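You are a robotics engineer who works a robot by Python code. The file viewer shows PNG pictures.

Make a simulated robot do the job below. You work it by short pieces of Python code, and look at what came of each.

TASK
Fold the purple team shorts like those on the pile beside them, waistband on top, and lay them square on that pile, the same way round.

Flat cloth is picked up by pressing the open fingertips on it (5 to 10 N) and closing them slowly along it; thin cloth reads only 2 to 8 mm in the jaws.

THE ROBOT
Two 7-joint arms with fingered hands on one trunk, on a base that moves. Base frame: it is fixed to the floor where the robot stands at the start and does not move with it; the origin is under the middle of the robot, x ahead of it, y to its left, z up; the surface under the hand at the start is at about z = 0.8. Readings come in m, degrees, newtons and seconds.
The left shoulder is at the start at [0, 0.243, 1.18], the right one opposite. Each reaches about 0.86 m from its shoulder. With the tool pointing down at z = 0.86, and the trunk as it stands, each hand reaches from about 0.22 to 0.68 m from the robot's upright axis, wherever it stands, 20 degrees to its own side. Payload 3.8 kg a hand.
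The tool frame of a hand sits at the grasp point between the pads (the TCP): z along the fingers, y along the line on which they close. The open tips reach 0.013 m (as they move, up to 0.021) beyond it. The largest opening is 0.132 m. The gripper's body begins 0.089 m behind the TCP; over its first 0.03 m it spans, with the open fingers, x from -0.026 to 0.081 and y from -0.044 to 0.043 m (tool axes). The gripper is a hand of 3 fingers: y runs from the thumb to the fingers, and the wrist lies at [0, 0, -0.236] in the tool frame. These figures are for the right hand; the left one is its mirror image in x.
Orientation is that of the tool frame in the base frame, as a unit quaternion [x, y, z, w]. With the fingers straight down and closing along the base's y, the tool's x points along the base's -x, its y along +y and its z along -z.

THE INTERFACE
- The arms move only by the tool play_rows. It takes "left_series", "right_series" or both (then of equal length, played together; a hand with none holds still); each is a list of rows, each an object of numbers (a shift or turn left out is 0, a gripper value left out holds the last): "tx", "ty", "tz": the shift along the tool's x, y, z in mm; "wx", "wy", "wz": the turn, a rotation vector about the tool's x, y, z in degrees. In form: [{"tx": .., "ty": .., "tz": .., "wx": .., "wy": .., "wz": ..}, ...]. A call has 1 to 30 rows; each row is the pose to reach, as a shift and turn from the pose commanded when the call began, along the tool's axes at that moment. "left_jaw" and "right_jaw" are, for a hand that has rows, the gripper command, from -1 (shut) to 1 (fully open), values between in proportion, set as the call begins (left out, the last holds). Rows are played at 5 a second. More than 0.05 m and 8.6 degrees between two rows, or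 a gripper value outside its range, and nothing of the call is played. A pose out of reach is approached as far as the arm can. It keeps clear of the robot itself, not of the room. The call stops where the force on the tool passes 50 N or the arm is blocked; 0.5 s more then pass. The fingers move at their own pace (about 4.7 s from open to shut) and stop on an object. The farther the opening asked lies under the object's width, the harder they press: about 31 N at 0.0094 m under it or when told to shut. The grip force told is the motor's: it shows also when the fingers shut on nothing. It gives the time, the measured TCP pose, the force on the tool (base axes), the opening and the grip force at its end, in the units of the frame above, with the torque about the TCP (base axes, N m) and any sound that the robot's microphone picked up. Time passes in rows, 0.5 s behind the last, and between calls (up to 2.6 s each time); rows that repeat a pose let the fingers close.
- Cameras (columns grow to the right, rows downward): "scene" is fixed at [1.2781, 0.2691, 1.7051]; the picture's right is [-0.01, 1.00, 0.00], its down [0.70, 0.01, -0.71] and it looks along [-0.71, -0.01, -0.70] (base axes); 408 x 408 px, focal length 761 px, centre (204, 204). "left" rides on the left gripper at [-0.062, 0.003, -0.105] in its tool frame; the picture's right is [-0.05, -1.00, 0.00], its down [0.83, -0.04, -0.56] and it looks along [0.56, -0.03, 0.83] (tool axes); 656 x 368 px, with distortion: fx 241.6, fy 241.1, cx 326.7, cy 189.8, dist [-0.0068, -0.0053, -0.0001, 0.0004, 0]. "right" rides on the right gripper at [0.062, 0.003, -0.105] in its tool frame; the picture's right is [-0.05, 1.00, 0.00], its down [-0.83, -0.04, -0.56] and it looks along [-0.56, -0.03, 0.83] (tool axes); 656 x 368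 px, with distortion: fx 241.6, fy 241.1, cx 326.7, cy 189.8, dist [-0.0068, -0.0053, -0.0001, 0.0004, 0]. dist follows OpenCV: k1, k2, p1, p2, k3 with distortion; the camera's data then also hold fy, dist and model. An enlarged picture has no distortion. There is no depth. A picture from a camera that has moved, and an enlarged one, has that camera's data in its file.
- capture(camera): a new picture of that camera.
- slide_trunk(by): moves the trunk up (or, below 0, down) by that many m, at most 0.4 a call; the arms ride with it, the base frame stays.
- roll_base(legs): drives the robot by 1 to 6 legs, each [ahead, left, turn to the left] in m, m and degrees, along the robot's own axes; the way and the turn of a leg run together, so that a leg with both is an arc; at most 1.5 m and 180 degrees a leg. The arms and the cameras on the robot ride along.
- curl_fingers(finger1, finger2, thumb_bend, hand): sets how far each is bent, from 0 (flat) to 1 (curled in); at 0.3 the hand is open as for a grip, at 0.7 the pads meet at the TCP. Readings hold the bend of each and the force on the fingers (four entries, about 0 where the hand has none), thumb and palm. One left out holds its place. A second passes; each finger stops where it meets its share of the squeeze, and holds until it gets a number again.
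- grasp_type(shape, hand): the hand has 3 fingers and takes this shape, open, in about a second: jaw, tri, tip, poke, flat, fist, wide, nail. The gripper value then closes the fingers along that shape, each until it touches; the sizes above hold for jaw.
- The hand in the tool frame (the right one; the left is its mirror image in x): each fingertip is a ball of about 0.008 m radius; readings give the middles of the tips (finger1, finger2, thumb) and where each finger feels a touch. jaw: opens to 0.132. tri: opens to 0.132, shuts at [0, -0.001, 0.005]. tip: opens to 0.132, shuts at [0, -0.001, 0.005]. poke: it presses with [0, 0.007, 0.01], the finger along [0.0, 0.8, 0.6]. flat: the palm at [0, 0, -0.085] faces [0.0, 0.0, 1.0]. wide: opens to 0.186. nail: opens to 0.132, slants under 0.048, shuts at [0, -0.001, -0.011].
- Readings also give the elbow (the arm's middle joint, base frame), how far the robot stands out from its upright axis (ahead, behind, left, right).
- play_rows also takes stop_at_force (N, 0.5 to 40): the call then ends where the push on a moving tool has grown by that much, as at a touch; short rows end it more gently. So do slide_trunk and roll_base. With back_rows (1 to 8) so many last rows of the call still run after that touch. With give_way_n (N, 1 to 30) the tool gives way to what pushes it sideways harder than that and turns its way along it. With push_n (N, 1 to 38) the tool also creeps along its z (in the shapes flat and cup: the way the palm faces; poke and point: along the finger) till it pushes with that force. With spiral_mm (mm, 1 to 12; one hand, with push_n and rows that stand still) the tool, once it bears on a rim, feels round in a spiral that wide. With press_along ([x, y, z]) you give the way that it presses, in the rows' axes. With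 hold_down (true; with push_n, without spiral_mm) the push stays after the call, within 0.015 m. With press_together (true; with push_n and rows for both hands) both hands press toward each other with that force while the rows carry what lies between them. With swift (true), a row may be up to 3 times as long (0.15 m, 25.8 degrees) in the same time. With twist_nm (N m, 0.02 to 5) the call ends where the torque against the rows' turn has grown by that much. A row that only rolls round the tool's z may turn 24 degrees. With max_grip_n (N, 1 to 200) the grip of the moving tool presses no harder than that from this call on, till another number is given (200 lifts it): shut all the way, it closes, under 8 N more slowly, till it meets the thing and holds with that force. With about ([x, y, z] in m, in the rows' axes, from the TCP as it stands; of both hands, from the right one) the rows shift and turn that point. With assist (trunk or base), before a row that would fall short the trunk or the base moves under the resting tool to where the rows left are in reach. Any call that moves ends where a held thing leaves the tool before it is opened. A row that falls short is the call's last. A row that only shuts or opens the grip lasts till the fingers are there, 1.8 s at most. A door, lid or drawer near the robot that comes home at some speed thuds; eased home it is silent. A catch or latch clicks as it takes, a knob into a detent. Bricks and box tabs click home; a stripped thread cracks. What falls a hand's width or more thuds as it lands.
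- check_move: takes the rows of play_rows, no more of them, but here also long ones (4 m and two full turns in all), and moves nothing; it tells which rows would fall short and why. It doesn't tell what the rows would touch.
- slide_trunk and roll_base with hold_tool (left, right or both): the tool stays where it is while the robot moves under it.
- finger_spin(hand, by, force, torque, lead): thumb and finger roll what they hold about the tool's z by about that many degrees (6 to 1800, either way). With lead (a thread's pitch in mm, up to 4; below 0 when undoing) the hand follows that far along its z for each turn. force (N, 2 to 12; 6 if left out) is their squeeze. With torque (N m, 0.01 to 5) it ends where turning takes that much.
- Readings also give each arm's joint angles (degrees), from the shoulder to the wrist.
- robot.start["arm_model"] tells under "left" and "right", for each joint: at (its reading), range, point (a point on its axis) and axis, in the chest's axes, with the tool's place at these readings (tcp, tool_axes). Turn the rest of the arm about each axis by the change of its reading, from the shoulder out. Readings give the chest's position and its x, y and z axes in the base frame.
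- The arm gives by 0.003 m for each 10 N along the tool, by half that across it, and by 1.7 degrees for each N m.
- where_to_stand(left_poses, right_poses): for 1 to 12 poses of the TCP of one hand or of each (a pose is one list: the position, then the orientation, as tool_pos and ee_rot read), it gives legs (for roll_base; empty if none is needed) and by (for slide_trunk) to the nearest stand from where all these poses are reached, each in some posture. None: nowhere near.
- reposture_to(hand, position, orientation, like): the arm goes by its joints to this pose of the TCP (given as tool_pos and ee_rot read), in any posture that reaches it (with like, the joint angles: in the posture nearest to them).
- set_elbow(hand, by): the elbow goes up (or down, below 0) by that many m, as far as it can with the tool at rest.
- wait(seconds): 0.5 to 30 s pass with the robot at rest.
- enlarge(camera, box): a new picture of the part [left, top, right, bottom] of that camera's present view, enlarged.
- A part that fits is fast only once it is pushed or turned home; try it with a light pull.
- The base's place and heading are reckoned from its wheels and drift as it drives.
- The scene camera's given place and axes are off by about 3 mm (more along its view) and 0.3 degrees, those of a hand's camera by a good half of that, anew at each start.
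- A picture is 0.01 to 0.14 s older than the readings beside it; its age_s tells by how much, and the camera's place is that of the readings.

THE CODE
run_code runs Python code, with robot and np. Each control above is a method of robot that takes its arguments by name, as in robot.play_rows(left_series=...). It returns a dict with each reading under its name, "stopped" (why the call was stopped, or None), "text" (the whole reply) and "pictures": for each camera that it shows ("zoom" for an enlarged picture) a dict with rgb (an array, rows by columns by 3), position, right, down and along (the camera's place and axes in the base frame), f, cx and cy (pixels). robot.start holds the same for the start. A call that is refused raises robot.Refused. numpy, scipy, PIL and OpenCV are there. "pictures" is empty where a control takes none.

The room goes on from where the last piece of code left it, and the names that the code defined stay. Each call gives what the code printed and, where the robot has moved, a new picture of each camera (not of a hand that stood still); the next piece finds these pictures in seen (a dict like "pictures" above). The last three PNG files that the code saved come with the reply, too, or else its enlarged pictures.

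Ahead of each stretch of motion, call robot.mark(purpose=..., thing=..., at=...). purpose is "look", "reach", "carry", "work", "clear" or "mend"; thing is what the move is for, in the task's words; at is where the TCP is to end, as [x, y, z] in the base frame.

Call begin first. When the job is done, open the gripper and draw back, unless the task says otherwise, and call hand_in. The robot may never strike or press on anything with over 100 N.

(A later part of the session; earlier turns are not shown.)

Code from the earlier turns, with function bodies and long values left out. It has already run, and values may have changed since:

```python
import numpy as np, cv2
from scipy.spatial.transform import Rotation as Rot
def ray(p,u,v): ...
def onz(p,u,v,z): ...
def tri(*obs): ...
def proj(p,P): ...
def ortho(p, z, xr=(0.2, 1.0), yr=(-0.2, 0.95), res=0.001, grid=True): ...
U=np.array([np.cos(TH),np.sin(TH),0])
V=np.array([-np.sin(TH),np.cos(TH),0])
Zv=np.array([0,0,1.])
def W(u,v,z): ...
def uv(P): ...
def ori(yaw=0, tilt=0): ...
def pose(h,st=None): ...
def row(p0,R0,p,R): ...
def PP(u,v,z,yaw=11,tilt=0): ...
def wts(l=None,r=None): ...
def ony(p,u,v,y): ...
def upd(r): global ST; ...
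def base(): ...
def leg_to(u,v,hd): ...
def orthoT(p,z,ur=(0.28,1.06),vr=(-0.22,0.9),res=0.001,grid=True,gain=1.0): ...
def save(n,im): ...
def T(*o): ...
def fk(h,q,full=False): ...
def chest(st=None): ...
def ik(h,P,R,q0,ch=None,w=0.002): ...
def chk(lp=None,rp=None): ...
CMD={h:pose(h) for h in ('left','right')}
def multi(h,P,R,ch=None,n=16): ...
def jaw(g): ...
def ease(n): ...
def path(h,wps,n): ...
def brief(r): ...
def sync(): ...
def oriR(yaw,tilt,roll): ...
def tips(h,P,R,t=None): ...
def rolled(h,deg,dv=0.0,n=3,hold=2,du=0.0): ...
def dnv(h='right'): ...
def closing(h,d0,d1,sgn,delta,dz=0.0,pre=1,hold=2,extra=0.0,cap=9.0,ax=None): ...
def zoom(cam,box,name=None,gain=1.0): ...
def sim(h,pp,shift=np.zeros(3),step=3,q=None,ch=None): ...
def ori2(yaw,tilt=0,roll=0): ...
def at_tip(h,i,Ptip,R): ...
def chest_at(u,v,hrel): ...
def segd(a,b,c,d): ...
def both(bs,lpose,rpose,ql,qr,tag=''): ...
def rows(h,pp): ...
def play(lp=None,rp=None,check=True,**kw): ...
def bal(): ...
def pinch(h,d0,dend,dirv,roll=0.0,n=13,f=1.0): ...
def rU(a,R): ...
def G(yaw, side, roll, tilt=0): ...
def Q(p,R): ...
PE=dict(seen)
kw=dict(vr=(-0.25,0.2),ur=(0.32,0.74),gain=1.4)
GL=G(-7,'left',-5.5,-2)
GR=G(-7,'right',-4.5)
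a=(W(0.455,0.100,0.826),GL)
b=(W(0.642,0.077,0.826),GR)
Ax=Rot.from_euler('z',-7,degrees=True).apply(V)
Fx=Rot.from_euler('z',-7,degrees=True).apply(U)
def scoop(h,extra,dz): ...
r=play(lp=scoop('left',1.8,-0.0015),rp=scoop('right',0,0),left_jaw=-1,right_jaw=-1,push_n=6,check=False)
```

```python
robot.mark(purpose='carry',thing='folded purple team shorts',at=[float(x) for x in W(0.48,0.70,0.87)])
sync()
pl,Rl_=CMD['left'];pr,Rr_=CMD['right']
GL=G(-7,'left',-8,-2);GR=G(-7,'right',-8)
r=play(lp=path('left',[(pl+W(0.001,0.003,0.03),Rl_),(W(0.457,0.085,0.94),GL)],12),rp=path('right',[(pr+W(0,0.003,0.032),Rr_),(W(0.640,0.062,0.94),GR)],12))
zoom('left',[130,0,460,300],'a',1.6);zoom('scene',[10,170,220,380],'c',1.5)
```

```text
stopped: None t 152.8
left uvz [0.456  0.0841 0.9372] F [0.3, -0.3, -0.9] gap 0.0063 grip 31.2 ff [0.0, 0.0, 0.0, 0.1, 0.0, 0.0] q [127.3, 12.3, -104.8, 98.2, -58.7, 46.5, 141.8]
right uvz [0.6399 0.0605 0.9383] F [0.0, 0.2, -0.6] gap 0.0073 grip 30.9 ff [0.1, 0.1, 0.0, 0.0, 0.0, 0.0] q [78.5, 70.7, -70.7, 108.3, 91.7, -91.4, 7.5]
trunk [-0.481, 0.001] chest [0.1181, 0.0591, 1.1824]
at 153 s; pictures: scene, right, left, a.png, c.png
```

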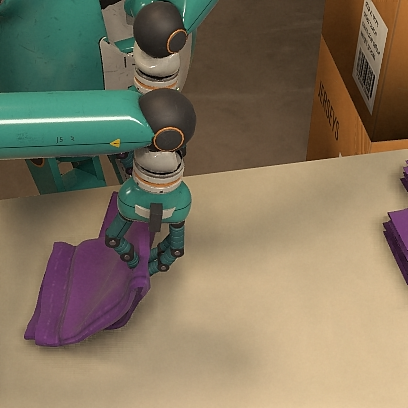

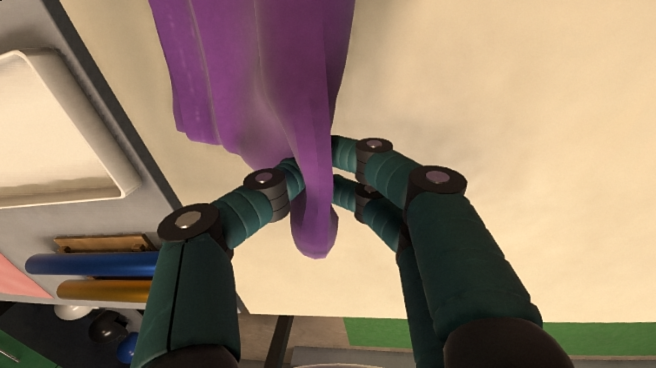

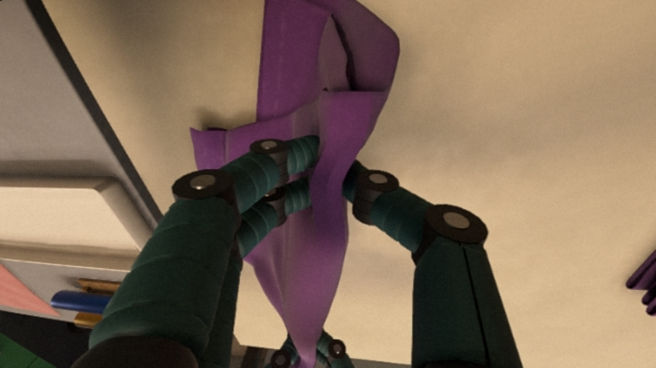

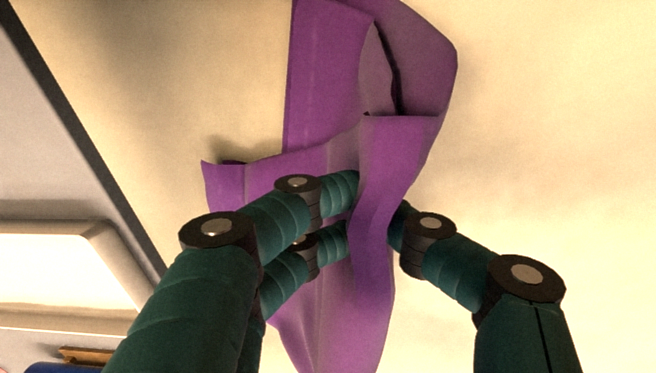

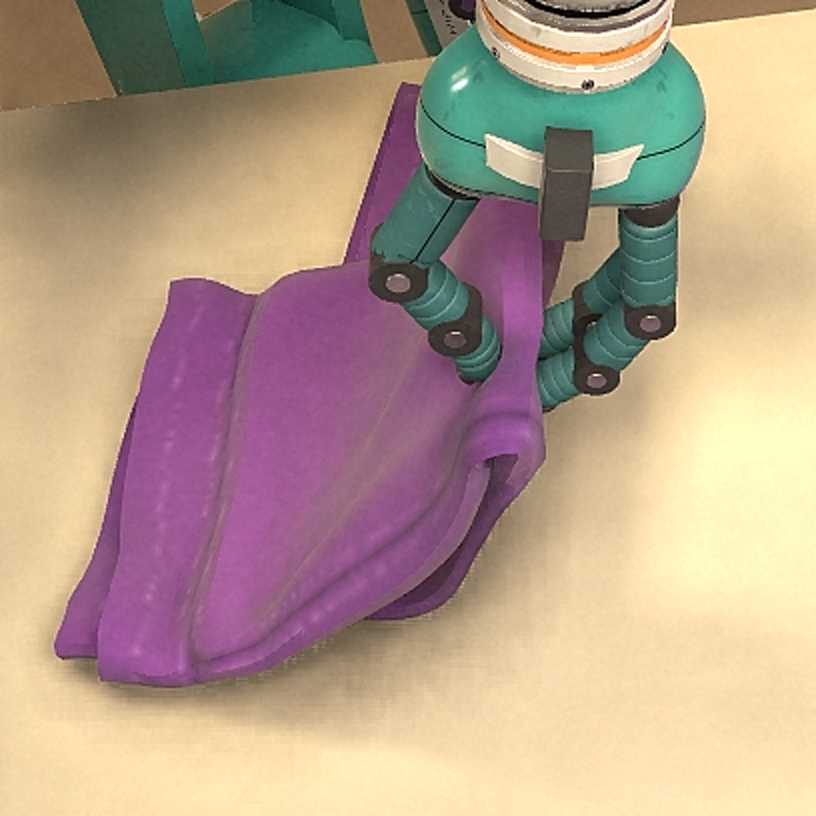

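```python
GL=G(-8.5,'left',-3,-2);GR=G(-8.5,'right',-3)
lp=path('left',[(W(0.462,0.07,1.105),GL)],14);rp=path('right',[(W(0.644,0.043,1.105),GR)],14)
r=play(lp=lp,rp=rp)
print(r['left_elbow'],r['right_elbow'])
zoom('scene',[20,130,260,370],'c',1.5)
```

```text
stopped: None t 159.4
left uvz [0.462  0.0681 1.1015] F [0.4, -0.1, -1.1] gap 0.0063 grip 30.6 ff [0.0, 0.0, 0.1, 0.0, 0.0, 0.1] q [139.9, 17.4, -92.2, 89.7, -46.5, 68.5, 135.9]
right uvz [0.6437 0.0414 1.1023] F [0.0, 0.1, -1.4] gap 0.0073 grip 31.3 ff [0.0, 0.0, 0.1, 0.0, 0.1, 0.1] q [91.1, 79.9, -60.9, 107.0, 106.7, -103.9, 4.6]
trunk [-0.481, 0.001] chest [0.1177, 0.0588, 1.1828]
[0.2069, 0.348, 1.412] [0.6312, -0.1158, 1.2741]
at 160 s; pictures: scene, right, left, c.png
```

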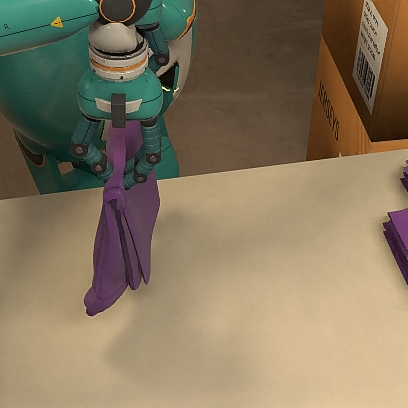

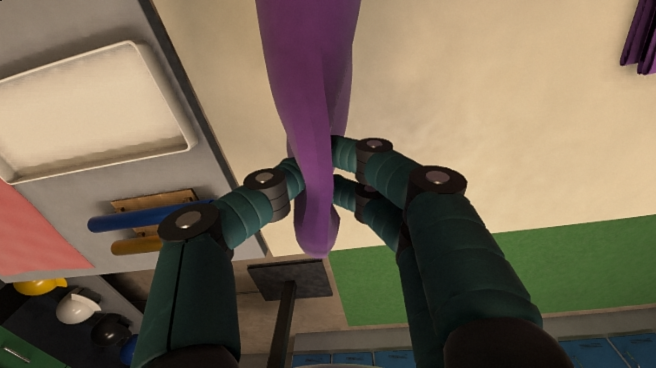

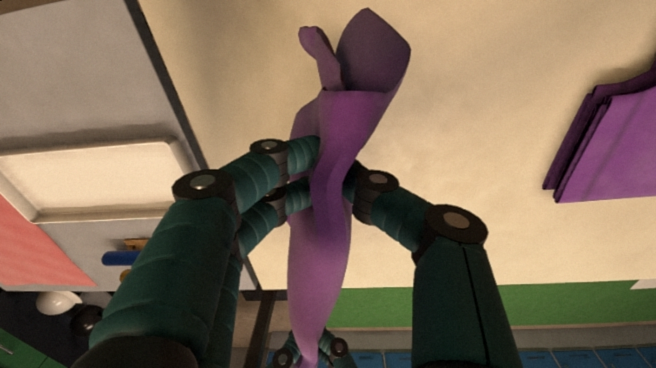

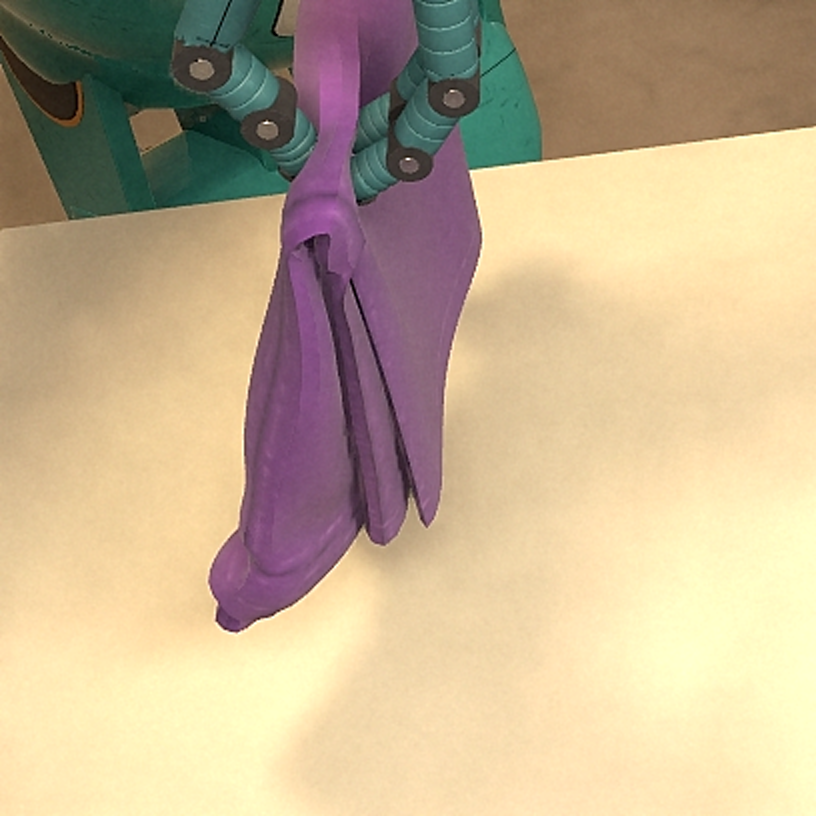

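```python
PF=dict(seen)
def onu(p,a,b,u):
    o,d=ray(p,a,b);return uv(o+d*(u-o@U)/(d@U))
for n_,q,us in (('band',(88,316),(0.65,0.67,0.69)),('hem in',(132,290),(0.62,0.64,0.66)),('hem out',(146,285),(0.62,0.64,0.66)),('flare',(161,200),(0.38,0.42,0.46))):
    print(n_,[onu(PF['scene'],*q,u_).round(3).tolist() for u_ in us])
print('flare',T((PF['scene'],161,200),(PF['left'],410,50)))
for q in ((367,9),(305,28)): print([uv(onz(PF['left'],*q,z)).round(3).tolist() for z in (0.90,0.94)])
lg=leg_to(0.175,0.385,58);print(lg)
r=upd(robot.roll_base(legs=[lg]));brief(r);sync();print(base(),uv(np.r_[base()[:2],0]))
```

```text
band [[0.65, -0.022, 0.864], [0.67, -0.021, 0.89], [0.69, -0.02, 0.915]]
hem in [[0.62, 0.042, 0.87], [0.64, 0.041, 0.894], [0.66, 0.041, 0.918]]
hem out [[0.62, 0.062, 0.876], [0.64, 0.061, 0.9], [0.66, 0.06, 0.925]]
flare [[0.38, 0.114, 0.804], [0.42, 0.11, 0.843], [0.46, 0.106, 0.882]]
flare (array([0.4386, 0.1331, 0.8697]), [0.026, 0.026])
[[0.392, 0.106, 0.9], [0.393, 0.103, 0.94]]
[[0.402, 0.042, 0.9], [0.402, 0.046, 0.94]]
[0.2501724769450579, 0.23573643777907863, 11.299999999999997]
stopped: None t 165.4
left uvz [0.485  0.4852 1.1015] F [0.3, -0.3, -0.9] gap 0.0063 grip 30.9 ff [0.0, 0.1, 0.0, 0.0, 0.1, 0.0] q [139.9, 17.4, -92.2, 89.7, -46.5, 68.4, 135.8]
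right uvz [0.6684 0.4938 1.1019] F [0.2, -0.1, -1.6] gap 0.0073 grip 30.6 ff [0.0, 0.1, 0.0, 0.0, 0.0, 0.0] q [91.0, 80.0, -60.9, 107.1, 106.7, -103.9, 4.6]
trunk [-0.481, 0.001] chest [0.0854, 0.4112, 1.183]
[ 0.0959  0.4252 58.2   ] [0.17527003 0.3990893  0.        ]
at 165 s; pictures: scene, right, left
```

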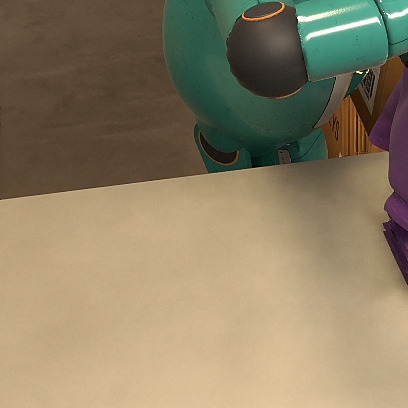

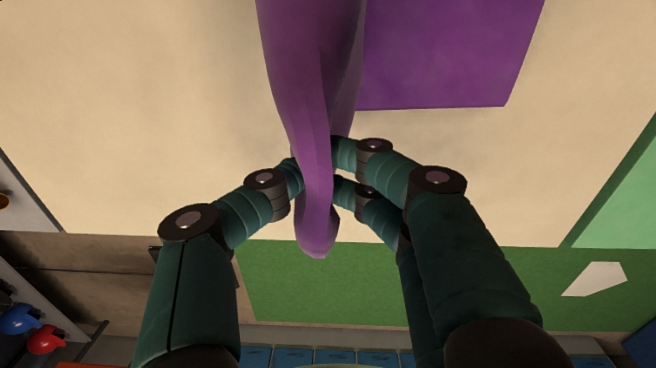

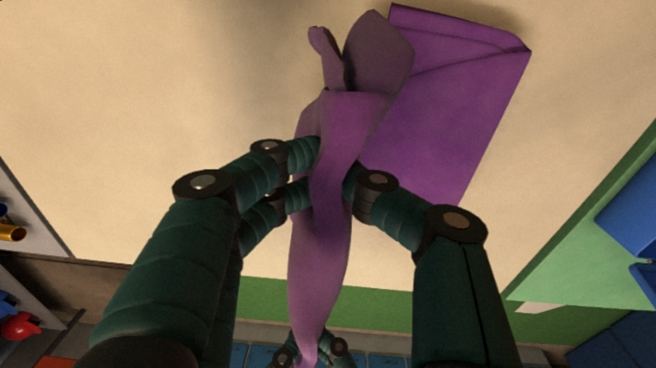

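```python
PG=dict(seen)
for z in (0.835,):
    print('fold near',uv(onz(PG['left'],531,51,z)).round(3),'fold edge',uv(onz(PG['left'],461,204,z)).round(3),'hem near',uv(onz(PG['left'],391,3,0.825)).round(3),'fold far',uv(onz(PG['right'],506,105,z)).round(3),'edge',uv(onz(PG['right'],545,0,z)).round(3),'far side',uv(onz(PG['right'],360,109,z)).round(3))
kw=dict(vr=(0.35,0.85),ur=(0.32,0.8),gain=1.4)
save('a',np.hstack([orthoT(PG['left'],0.835,**kw),orthoT(PG['right'],0.835,**kw)]))
zoom('scene',[330,110,408,300],'c',1.5)
```

```text
fold near [0.428 0.734 0.835] fold edge [0.683 0.749 0.835] hem near [0.398 0.543 0.825] fold far [0.701 0.743 0.835] edge [0.578 0.742 0.835] far side [0.709 0.532 0.835]
at 168 s; pictures: a.png, c.png
```

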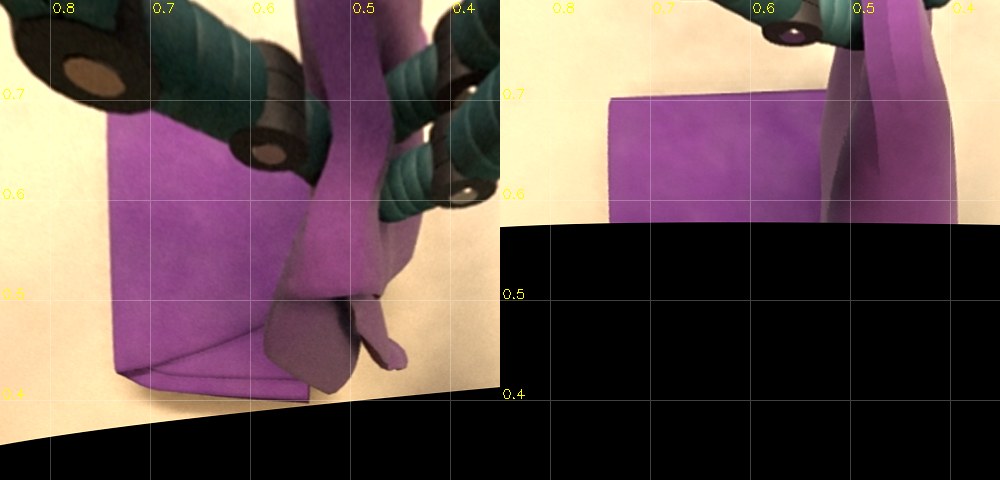

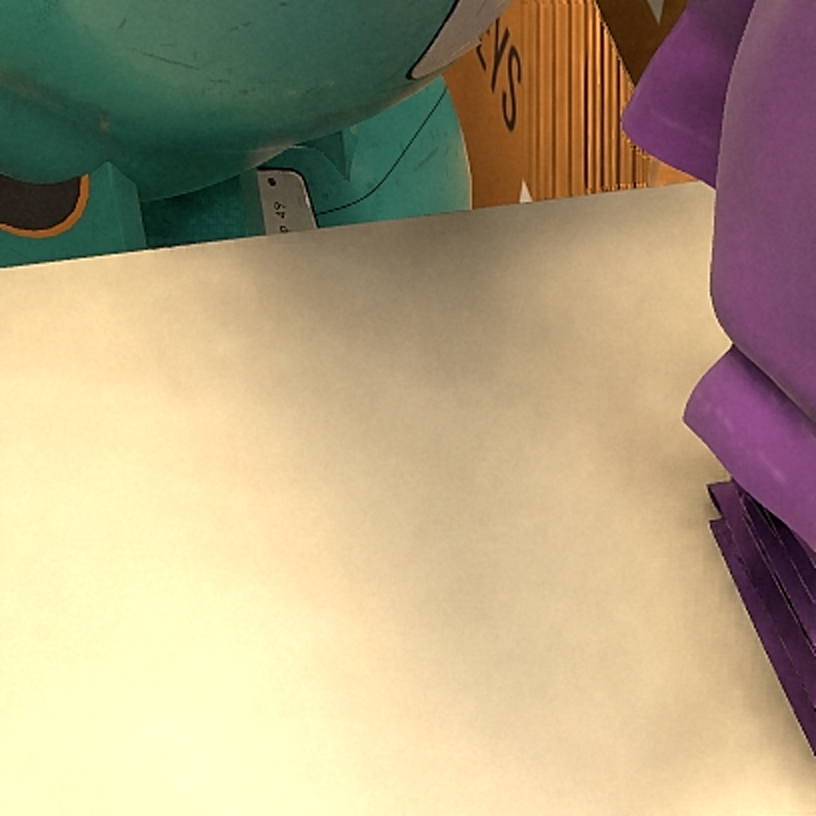

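```python
def two(v,z,roll,du=0.0,yaw=2.3):
    uu=-0.035*(v-0.70)+du
    return (W(0.481+uu,v-0.004,z),G(yaw,'left',roll,-2)),(W(0.664+uu,v+0.004,z),G(yaw,'right',roll))
wp=[two(0.484,1.062,-3),two(0.53,1.025,-6),two(0.585,0.975,-10)]
lp=path('left',[w[0] for w in wp],14);rp=path('right',[w[1] for w in wp],14)
e=two(0.70,0.868,-15)
print(chk(lp+[e[0]],rp+[e[1]]).split('\nleft fingertips')[0])
r=play(lp=lp,rp=rp)
zoom('left',[130,0,560,300],'a',1.5);zoom('scene',[330,110,408,300],'c',1.5)
```

```text
every row is in reach
stopped: None t 174.3
left uvz [0.4852 0.581  0.9752] F [0.0, -0.1, -0.7] gap 0.0063 grip 31.2 ff [0.0, 0.0, 0.0, 0.0, 0.0, 0.0] q [122.5, 24.4, -102.9, 96.2, -56.3, 54.2, 126.5]
right uvz [0.6685 0.5892 0.9749] F [0.5, 0.1, -0.1] gap 0.0073 grip 30.9 ff [0.0, 0.0, 0.0, 0.0, 0.1, 0.0] q [85.7, 57.0, -69.8, 90.2, 93.0, -99.7, 6.1]
trunk [-0.481, 0.001] chest [0.0852, 0.4111, 1.183]
at 174 s; pictures: scene, right, left, a.png, c.png
```

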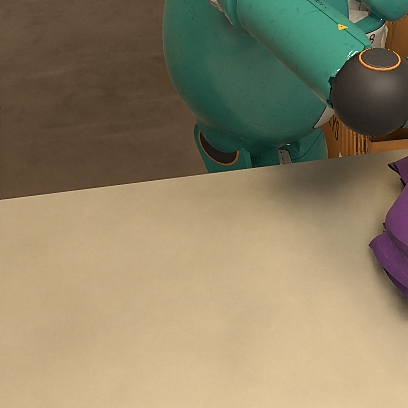

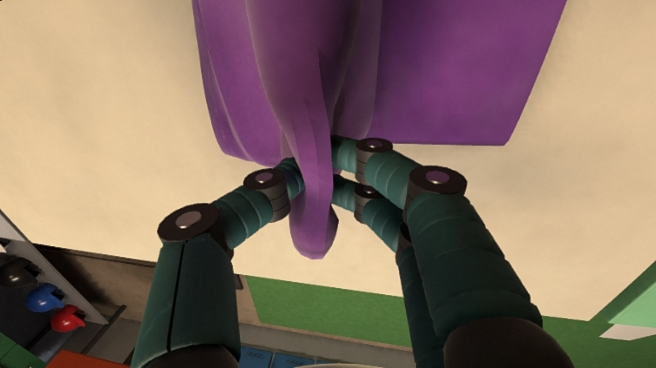

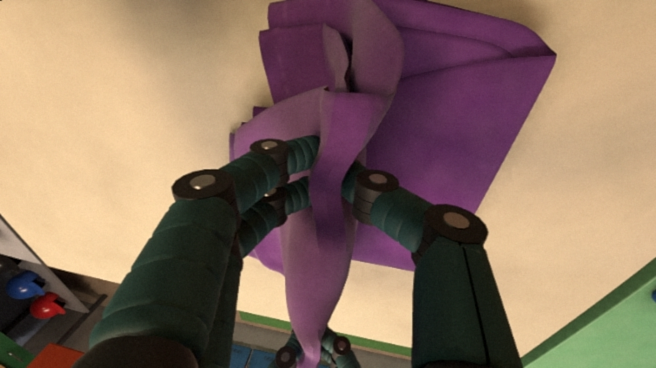

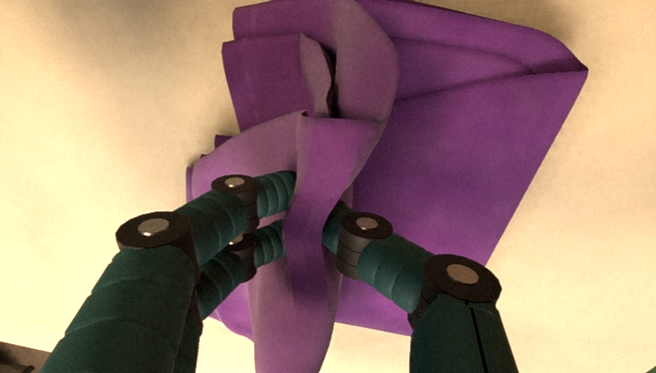

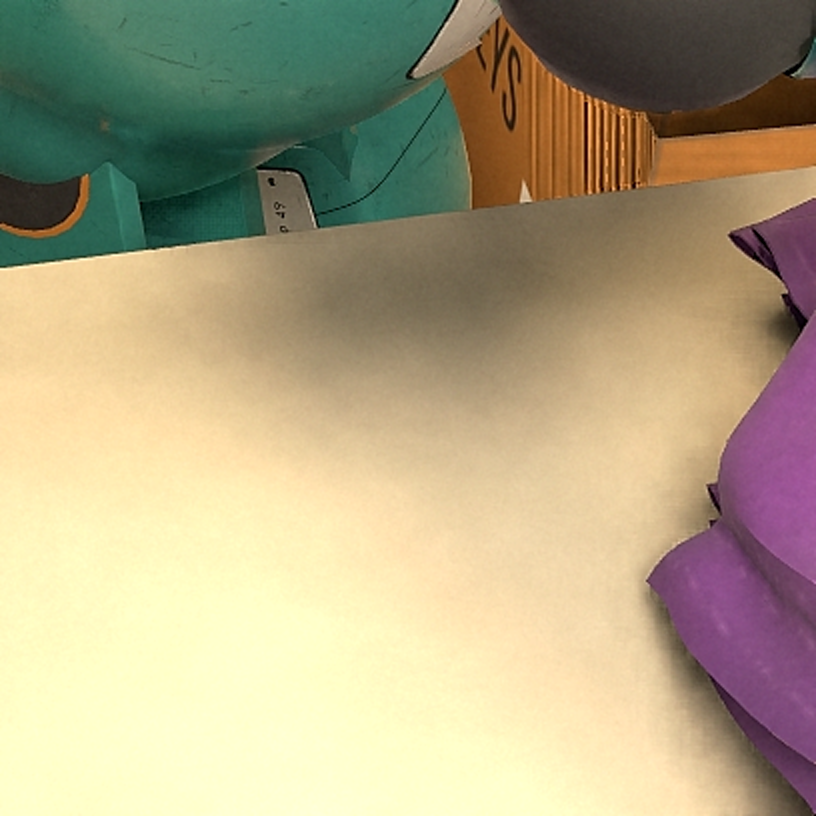

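```python
wp=[two(0.645,0.92,-13),two(0.692,0.878,-16)]
r=play(lp=path('left',[w[0] for w in wp],12),rp=path('right',[w[1] for w in wp],12))
PH={c_:robot.capture(camera=c_)['pictures'][c_] for c_ in ('left','right')}
kw=dict(vr=(0.35,0.85),ur=(0.32,0.8),gain=1.4)
save('a',np.hstack([orthoT(PH['left'],0.845,**kw),orthoT(PH['right'],0.845,**kw)]))
sz=zoom('scene',[330,110,408,300],'c',1.5)
```

```text
stopped: None t 177.3
left uvz [0.4815 0.6877 0.8784] F [0.0, -1.0, -0.2] gap 0.0063 grip 31.1 ff [0.0, 0.0, 0.0, 0.1, 0.0, 0.0] q [104.6, 30.8, -106.4, 86.2, -58.4, 52.2, 106.2]
right uvz [0.6646 0.6955 0.8786] F [0.9, 0.4, 1.2] gap 0.0073 grip 31.1 ff [0.1, 0.1, 0.0, 0.0, 0.1, 0.1] q [86.7, 27.0, -77.2, 47.4, 86.4, -96.5, -7.7]
trunk [-0.481, 0.001] chest [0.0848, 0.4106, 1.1834]
at 177 s; pictures: scene, right, left, a.png, c.png
```

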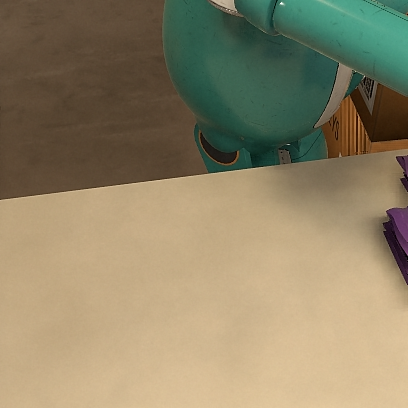

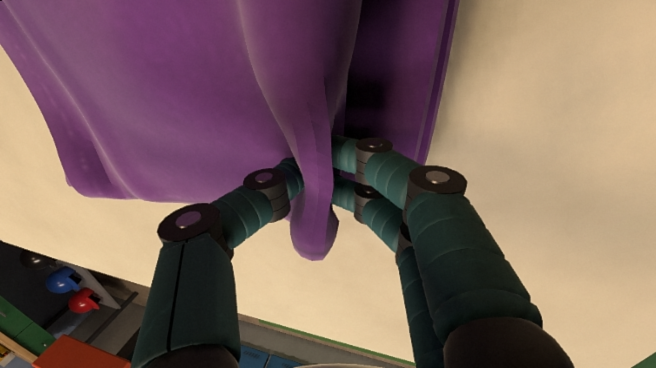

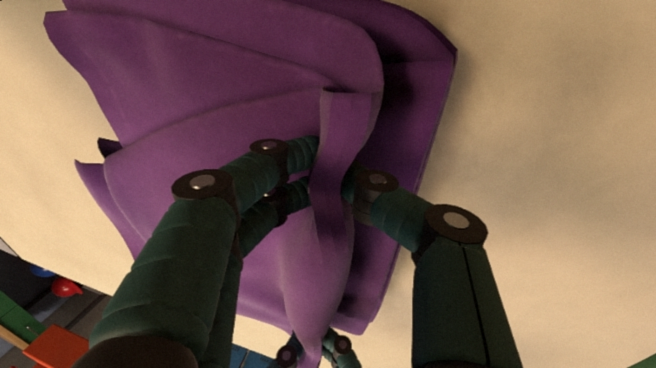

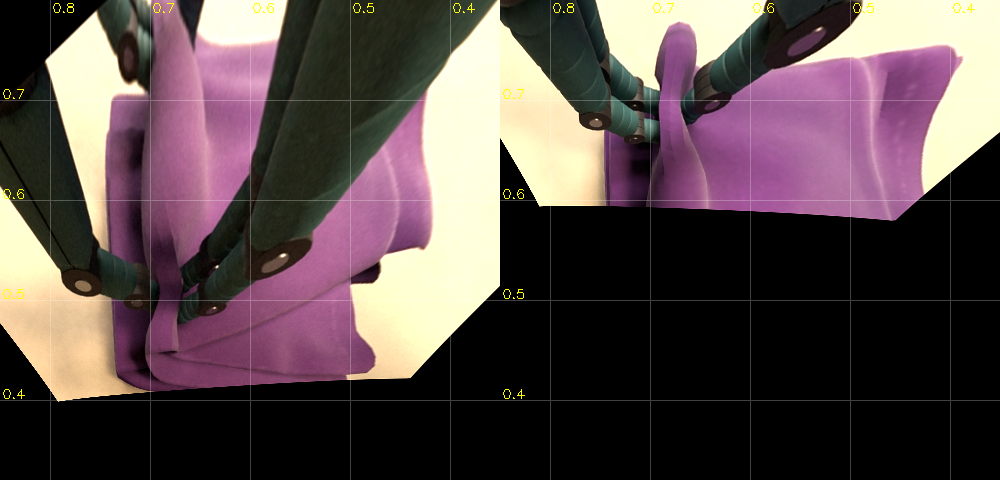

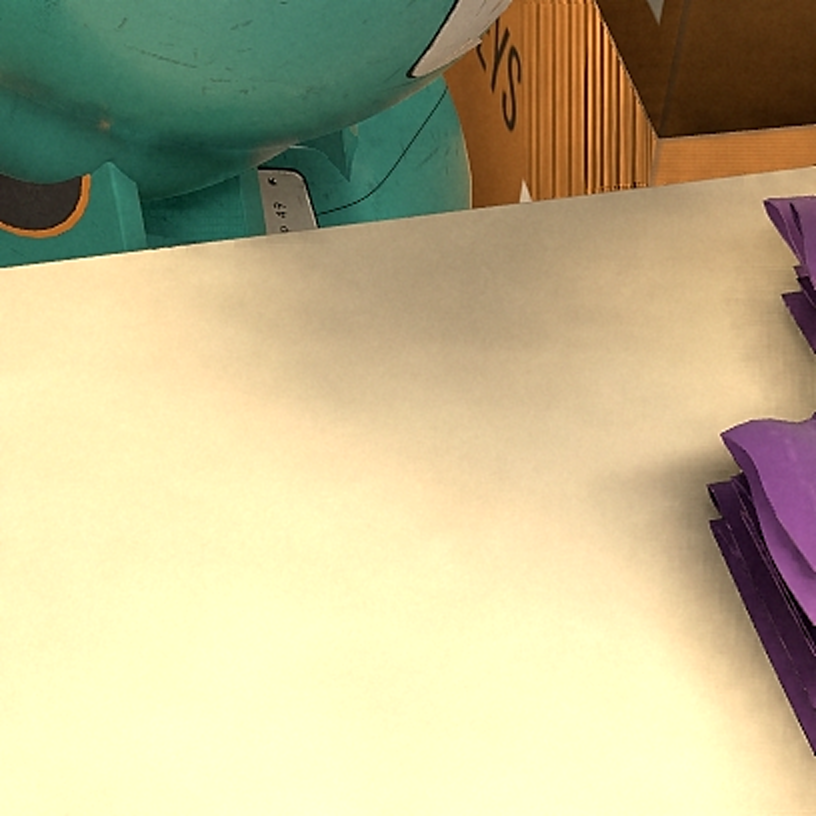

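```python
print('band near',T((sz,361,217),(PH['left'],76,160)))
print('hem near',T((sz,383,100),(PH['left'],45,13)))
print('pile band low',T((sz,354,243),(PH['left'],98,140)))
for z in (0.85,0.86,0.87): print(z,'band far',uv(onz(PH['right'],67,182,z)).round(3),uv(onz(PH['right'],80,195,z)).round(3),'edge',uv(onz(PH['right'],0,50,z)).round(3),'side',uv(onz(PH['right'],190,203,z)).round(3))
print('crest far',T((PH['right'],314,259),(PH['left'],305,366)))
def onv(p,a,b,v):
    o,d=ray(p,a,b);return uv(o+d*(v-o@V)/(d@V))
for z in (0.89,0.9): print('crest',uv(onz(PH['right'],314,259,z)).round(3),uv(onz(PH['left'],345,93,z)).round(3))
print('pile fold',uv(onz(PH['left'],456,50,0.83)).round(3),uv(onz(PH['left'],366,333,0.835)).round(3),uv(onz(PH['right'],448,0,0.835)).round(3))
```

```text
band near (array([0.5329, 0.4541, 0.8612]), [0.006, 0.006])
hem near (array([0.4214, 0.5111, 0.8672]), [0.0072, 0.0072])
pile band low (array([0.5285, 0.4523, 0.8338]), [0.0022, 0.0022])
0.85 band far [0.734 0.402 0.85 ] [0.75  0.409 0.85 ] edge [0.61  0.433 0.85 ] side [0.731 0.563 0.85 ]
0.86 band far [0.724 0.427 0.86 ] [0.738 0.434 0.86 ] edge [0.61  0.456 0.86 ] side [0.721 0.575 0.86 ]
0.87 band far [0.714 0.452 0.87 ] [0.727 0.458 0.87 ] edge [0.609 0.478 0.87 ] side [0.711 0.588 0.87 ]
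crest far (array([0.7255, 0.6882, 0.8845]), [0.001, 0.001])
crest [0.718 0.692 0.89 ] [0.438 0.694 0.89 ]
crest [0.705 0.695 0.9  ] [0.435 0.696 0.9  ]
pile fold [0.425 0.735 0.83 ] [0.716 0.745 0.835] [0.594 0.741 0.835]
at 177 s; pictures: none, as the robot has not moved
```

```python
wp=[two(0.700,0.878,-17,du=-0.012),two(0.707,0.871,-19,du=-0.013)]
r=play(lp=path('left',[w[0] for w in wp],6),rp=path('right',[w[1] for w in wp],6))
PI={c_:robot.capture(camera=c_)['pictures'][c_] for c_ in ('left','right')}
save('a',np.hstack([orthoT(PI['left'],0.86,**kw),orthoT(PI['right'],0.86,**kw)]))
sz=zoom('scene',[330,110,408,300],'c',1.5)
```

```text
stopped: None t 178.9
left uvz [0.4677 0.7028 0.8716] F [0.2, -2.0, 1.2] gap 0.0063 grip 30.8 ff [0.0, 0.0, 0.1, 0.0, 0.0, 0.0] q [101.4, 34.1, -105.3, 86.1, -56.7, 53.0, 101.4]
right uvz [0.6509 0.7105 0.872 ] F [1.0, -0.2, 1.7] gap 0.0073 grip 30.8 ff [0.0, 0.0, 0.1, 0.0, 0.0, 0.0] q [88.1, 18.7, -78.0, 34.6, 85.9, -98.2, -12.0]
trunk [-0.481, 0.001] chest [0.0849, 0.4103, 1.1834]
at 179 s; pictures: scene, right, left, a.png, c.png
```

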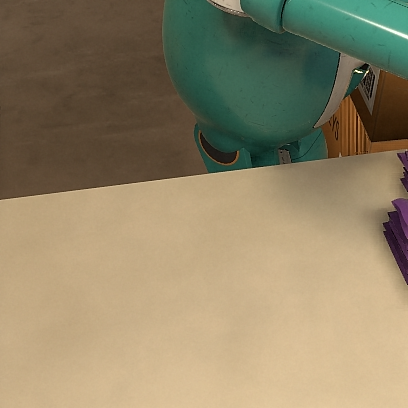

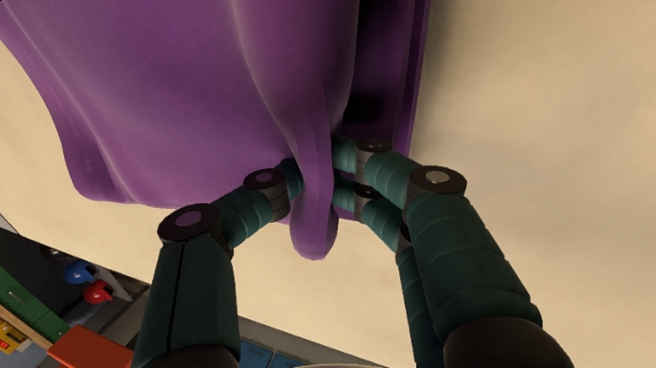

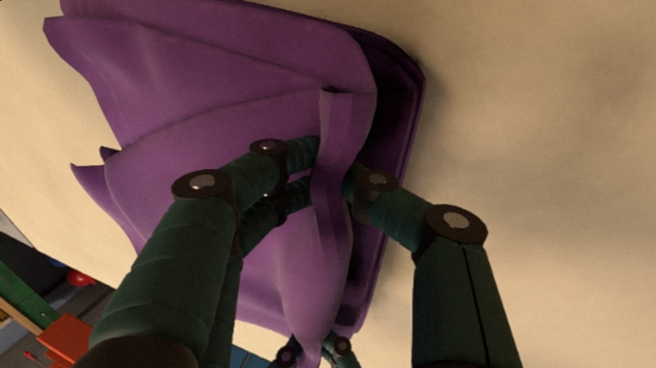

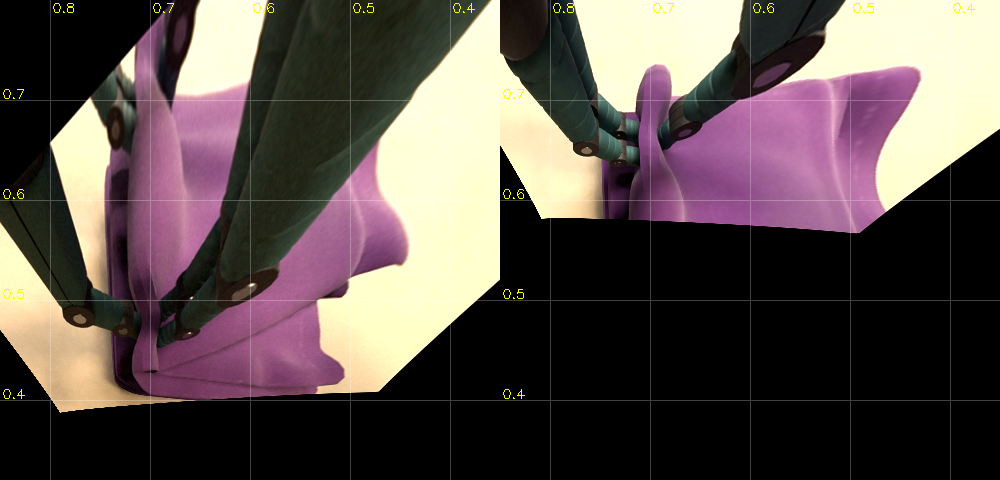

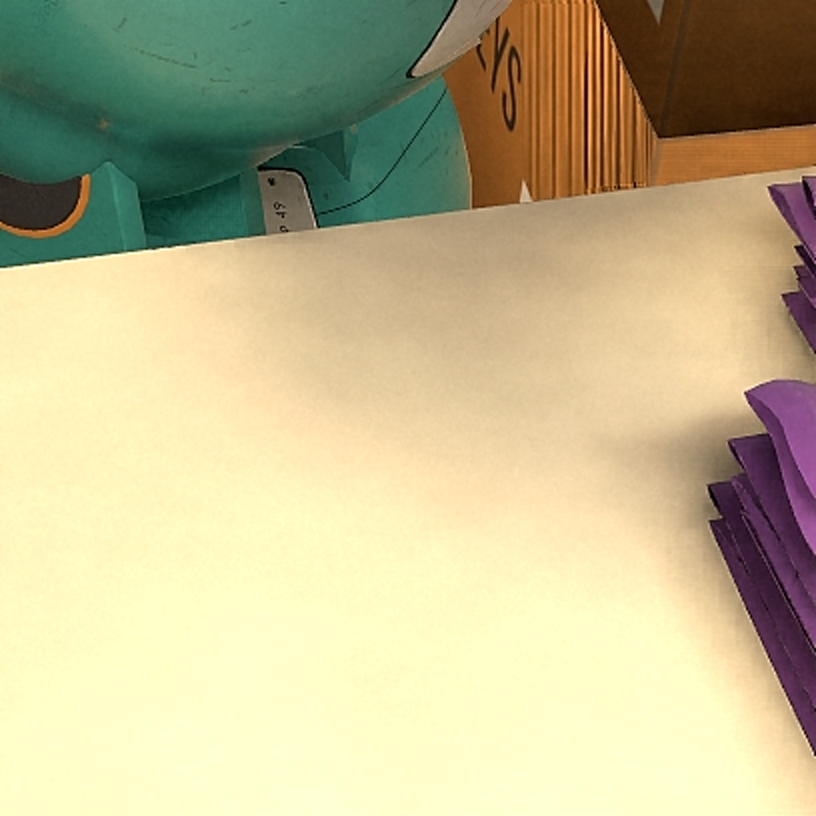

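```python
robot.mark(purpose='clear',thing='cross fold of the purple team shorts',at=[float(x) for x in W(0.468,0.72,0.878)])
w=two(0.722,0.877,-12,du=-0.013)
r=play(lp=path('left',[w[0]],8),rp=path('right',[w[1]],8),left_jaw=jaw(0.05),right_jaw=jaw(0.05))
for h in ('left','right'): print(tips(h,*pose(h)).round(3).tolist())
```

```text
stopped: None t 181.7
left uvz [0.4667 0.7178 0.8771] F [0.0, -0.4, 0.0] gap 0.0511 grip 0.0 ff [0.1, 0.1, 0.0, 0.1, 0.1, 0.0] q [105.8, 33.5, -108.7, 88.4, -61.2, 52.0, 106.7]
right uvz [0.6507 0.726  0.8772] F [1.0, 0.3, 0.1] gap 0.0504 grip 0.1 ff [0.0, 0.0, 0.0, 0.0, 0.1, 0.1] q [87.3, 23.3, -75.6, 43.3, 85.6, -93.8, -8.0]
trunk [-0.481, 0.001] chest [0.0848, 0.4109, 1.1834]
[[0.456, 0.684, 0.879], [0.48, 0.685, 0.88], [0.466, 0.751, 0.866]]
[[0.637, 0.757, 0.865], [0.661, 0.757, 0.866], [0.652, 0.692, 0.88]]
at 182 s; pictures: scene, right, left
```

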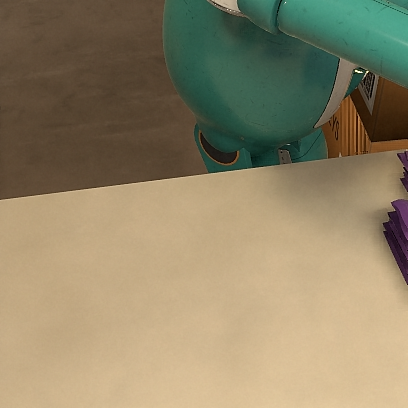

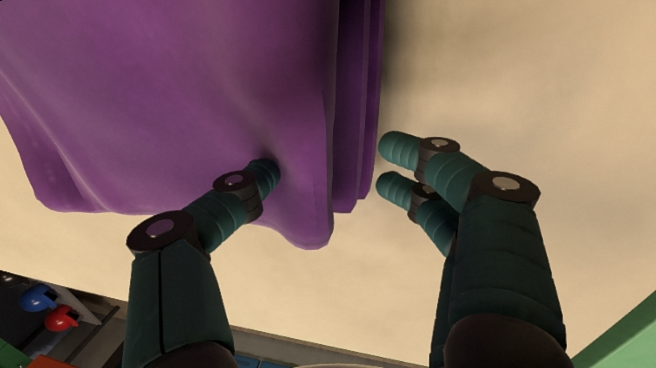

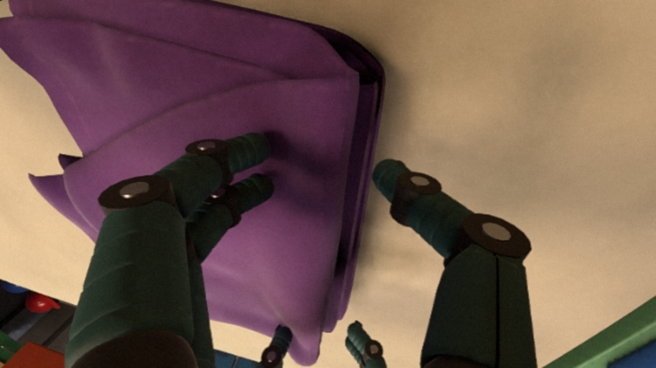

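```python
robot.mark(purpose='work',thing='press the cross fold flat',at=[float(x) for x in W(0.467,0.742,0.865)])
GL=G(2.3,'left',-4,-1);GR=G(2.3,'right',-4)
wl=[at_tip('left',0,W(0.455,0.704,0.888),GL),at_tip('left',0,W(0.455,0.710,0.870),GL)]
wr=[at_tip('right',2,W(0.662,0.710,0.892),GR),at_tip('right',2,W(0.662,0.717,0.872),GR)]
r=play(lp=path('left',wl,9),rp=path('right',wr,9))
F0={'left':np.array([0,-0.4,0.]),'right':np.array([1,0.3,0.1])}
r=play(lp=[CMD['left']]*8,rp=[CMD['right']]*8,push_n=4,check=False)
for h in ('left','right'): print(tips(h,*pose(h)).round(3).tolist())
```

```text
stopped: None t 184.2
left uvz [0.4654 0.7432 0.8723] F [0.1, -0.1, -0.2] gap 0.0511 grip 0.1 ff [0.1, 0.0, 0.1, 0.1, 0.1, 0.0] q [109.1, 31.6, -112.7, 88.2, -65.9, 52.4, 111.1]
right uvz [0.6604 0.7499 0.8743] F [0.4, 0.4, 0.5] gap 0.0504 grip 0.0 ff [0.1, 0.0, 0.0, 0.1, 0.0, 0.1] q [86.9, 25.3, -74.8, 44.8, 86.1, -86.4, -8.6]
trunk [-0.481, 0.001] chest [0.0853, 0.4109, 1.1831]
stopped: None t 186.4
left uvz [0.4659 0.7432 0.866 ] F [-0.2, 0.0, 3.7] gap 0.05 grip 0.1 ff [0.1, 0.0, 0.1, 0.1, 0.0, 0.0] q [108.4, 31.2, -112.9, 87.8, -66.3, 51.9, 111.1]
right uvz [0.66   0.7496 0.8685] F [0.4, 0.6, 2.6] gap 0.05 grip 0.0 ff [0.0, 0.0, 0.0, 0.1, 0.0, 0.1] q [86.5, 24.9, -74.9, 44.4, 85.9, -86.0, -8.8]
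trunk [-0.481, 0.001] chest [0.0852, 0.4108, 1.1831]
[[0.455, 0.71, 0.862], [0.479, 0.71, 0.864], [0.465, 0.778, 0.859]]
[[0.646, 0.782, 0.861], [0.671, 0.782, 0.861], [0.661, 0.716, 0.867]]
at 186 s; pictures: scene, right, left
```

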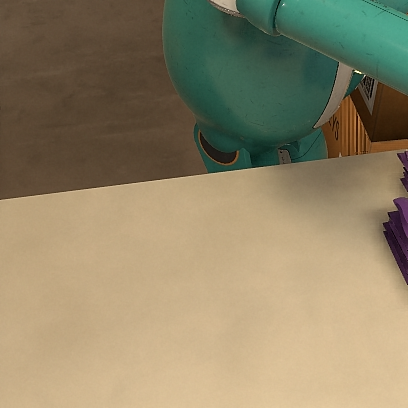

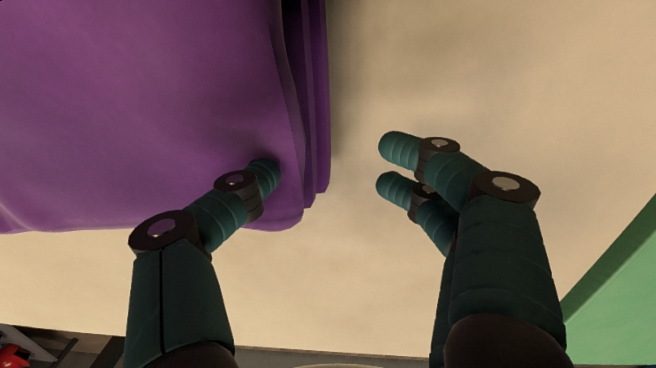

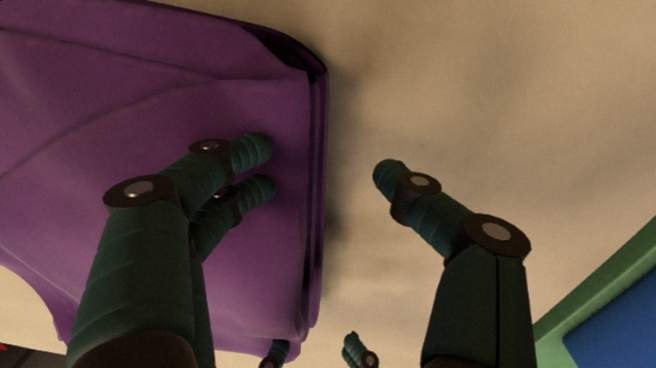

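```python
robot.mark(purpose='clear',thing='folded purple team shorts on the pile',at=[float(x) for x in W(0.43,0.62,1.04)])
sync()
pl,Rl_=CMD['left'];pr,Rr_=CMD['right']
r=play(lp=path('left',[(pl+Zv*0.02,Rl_)],3),rp=path('right',[(pr+Zv*0.02,Rr_)],3))
r=play(lp=path('left',[(W(0.46,0.73,0.93),Rl_),(W(0.43,0.63,1.04),G(2.3,'left',0,0))],16),rp=path('right',[(W(0.655,0.72,0.93),Rr_),(W(0.63,0.50,1.04),G(2.3,'right',0))],16),left_jaw=1,right_jaw=1)
```

```text
stopped: None t 187.6
left uvz [0.4661 0.743  0.8851] F [-0.1, -0.2, -0.3] gap 0.05 grip 0.0 ff [0.0, 0.0, 0.0, 0.0, 0.0, 0.0] q [110.3, 32.4, -112.1, 88.9, -65.3, 53.5, 111.2]
right uvz [0.6604 0.7499 0.8879] F [0.4, 0.1, 0.1] gap 0.0497 grip 0.1 ff [0.0, 0.0, 0.0, 0.0, 0.1, 0.0] q [87.7, 26.3, -74.0, 46.3, 86.2, -87.7, -7.9]
trunk [-0.481, 0.001] chest [0.0855, 0.4112, 1.183]
stopped: None t 191.1
left uvz [0.4303 0.6283 1.0387] F [-0.1, -0.3, 0.3] gap 0.1313 grip 0.0 ff [0.0, 0.0, 0.1, 0.0, 0.1, 0.0] q [132.1, 34.1, -103.1, 105.9, -56.2, 63.5, 128.8]
right uvz [0.6312 0.499  1.0384] F [0.2, 0.1, 0.0] gap 0.1316 grip 0.0 ff [0.0, 0.0, 0.1, 0.0, 0.0, 0.0] q [83.5, 80.7, -60.6, 118.5, 102.3, -93.5, 12.7]
trunk [-0.481, 0.001] chest [0.0856, 0.4116, 1.1824]
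at 191 s; pictures: scene, right, left
```

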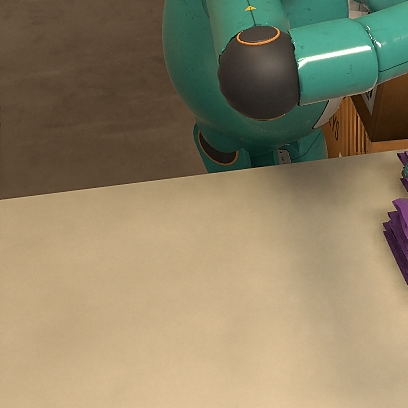

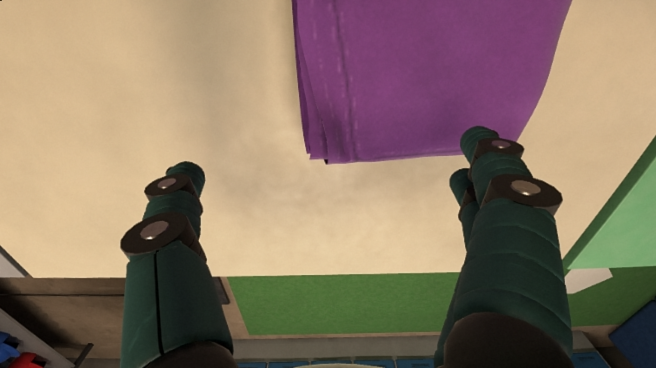

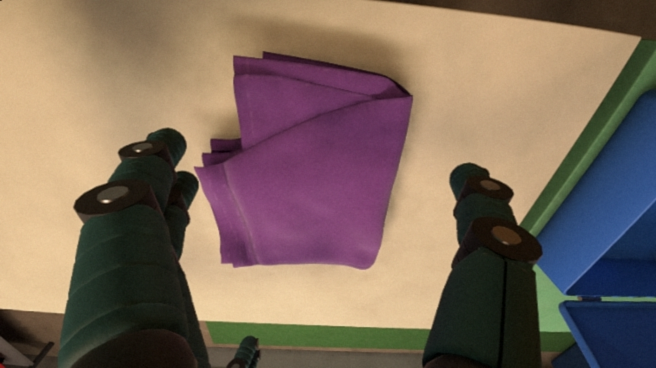

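```python
PJ=dict(seen)
zl=zoom('left',[170,30,440,290],'b',1.4)
sz=zoom('scene',[330,110,408,300],'c',1.5)
def outline(im,pts,col,vr,ur,res):
    q=np.array([[(vr[1]-v)/res,(ur[1]-u)/res] for u,v in pts]).round().astype(np.int32)
    cv2.polylines(im,[q],True,col,1)
pile=[(0.712,0.467),(0.704,0.744),(0.424,0.734),(0.412,0.70),(0.408,0.537),(0.498,0.535),(0.519,0.505),(0.519,0.463)]
ims=[]
for c_ in ('left','right'):
    im=orthoT(PJ[c_],0.862,vr=(0.4,0.8),ur=(0.36,0.78),res=0.0007,gain=1.3);outline(im,pile,(0,255,0),(0.4,0.8),(0.36,0.78),0.0007);ims.append(im)
save('a',np.hstack(ims))
print('band far outer',T((PJ['left'],234,267),(PJ['right'],328,164)),'inner',T((PJ['left'],221,263),(PJ['right'],310,159)))
print('band near',T((PJ['left'],195,168),(sz,371,194)),'hem',T((PJ['left'],234,56),(sz,385,92)))
```

```text
band far outer (array([0.7071, 0.5012, 0.8813]), [0.0009, 0.0009]) inner (array([0.7015, 0.4798, 0.8788]), [0.0004, 0.0004])
band near (array([0.523 , 0.4658, 0.8752]), [0.0073, 0.0073]) hem (array([0.3959, 0.5254, 0.8568]), [0.0053, 0.0053])
at 191 s; pictures: b.png, c.png, a.png
```

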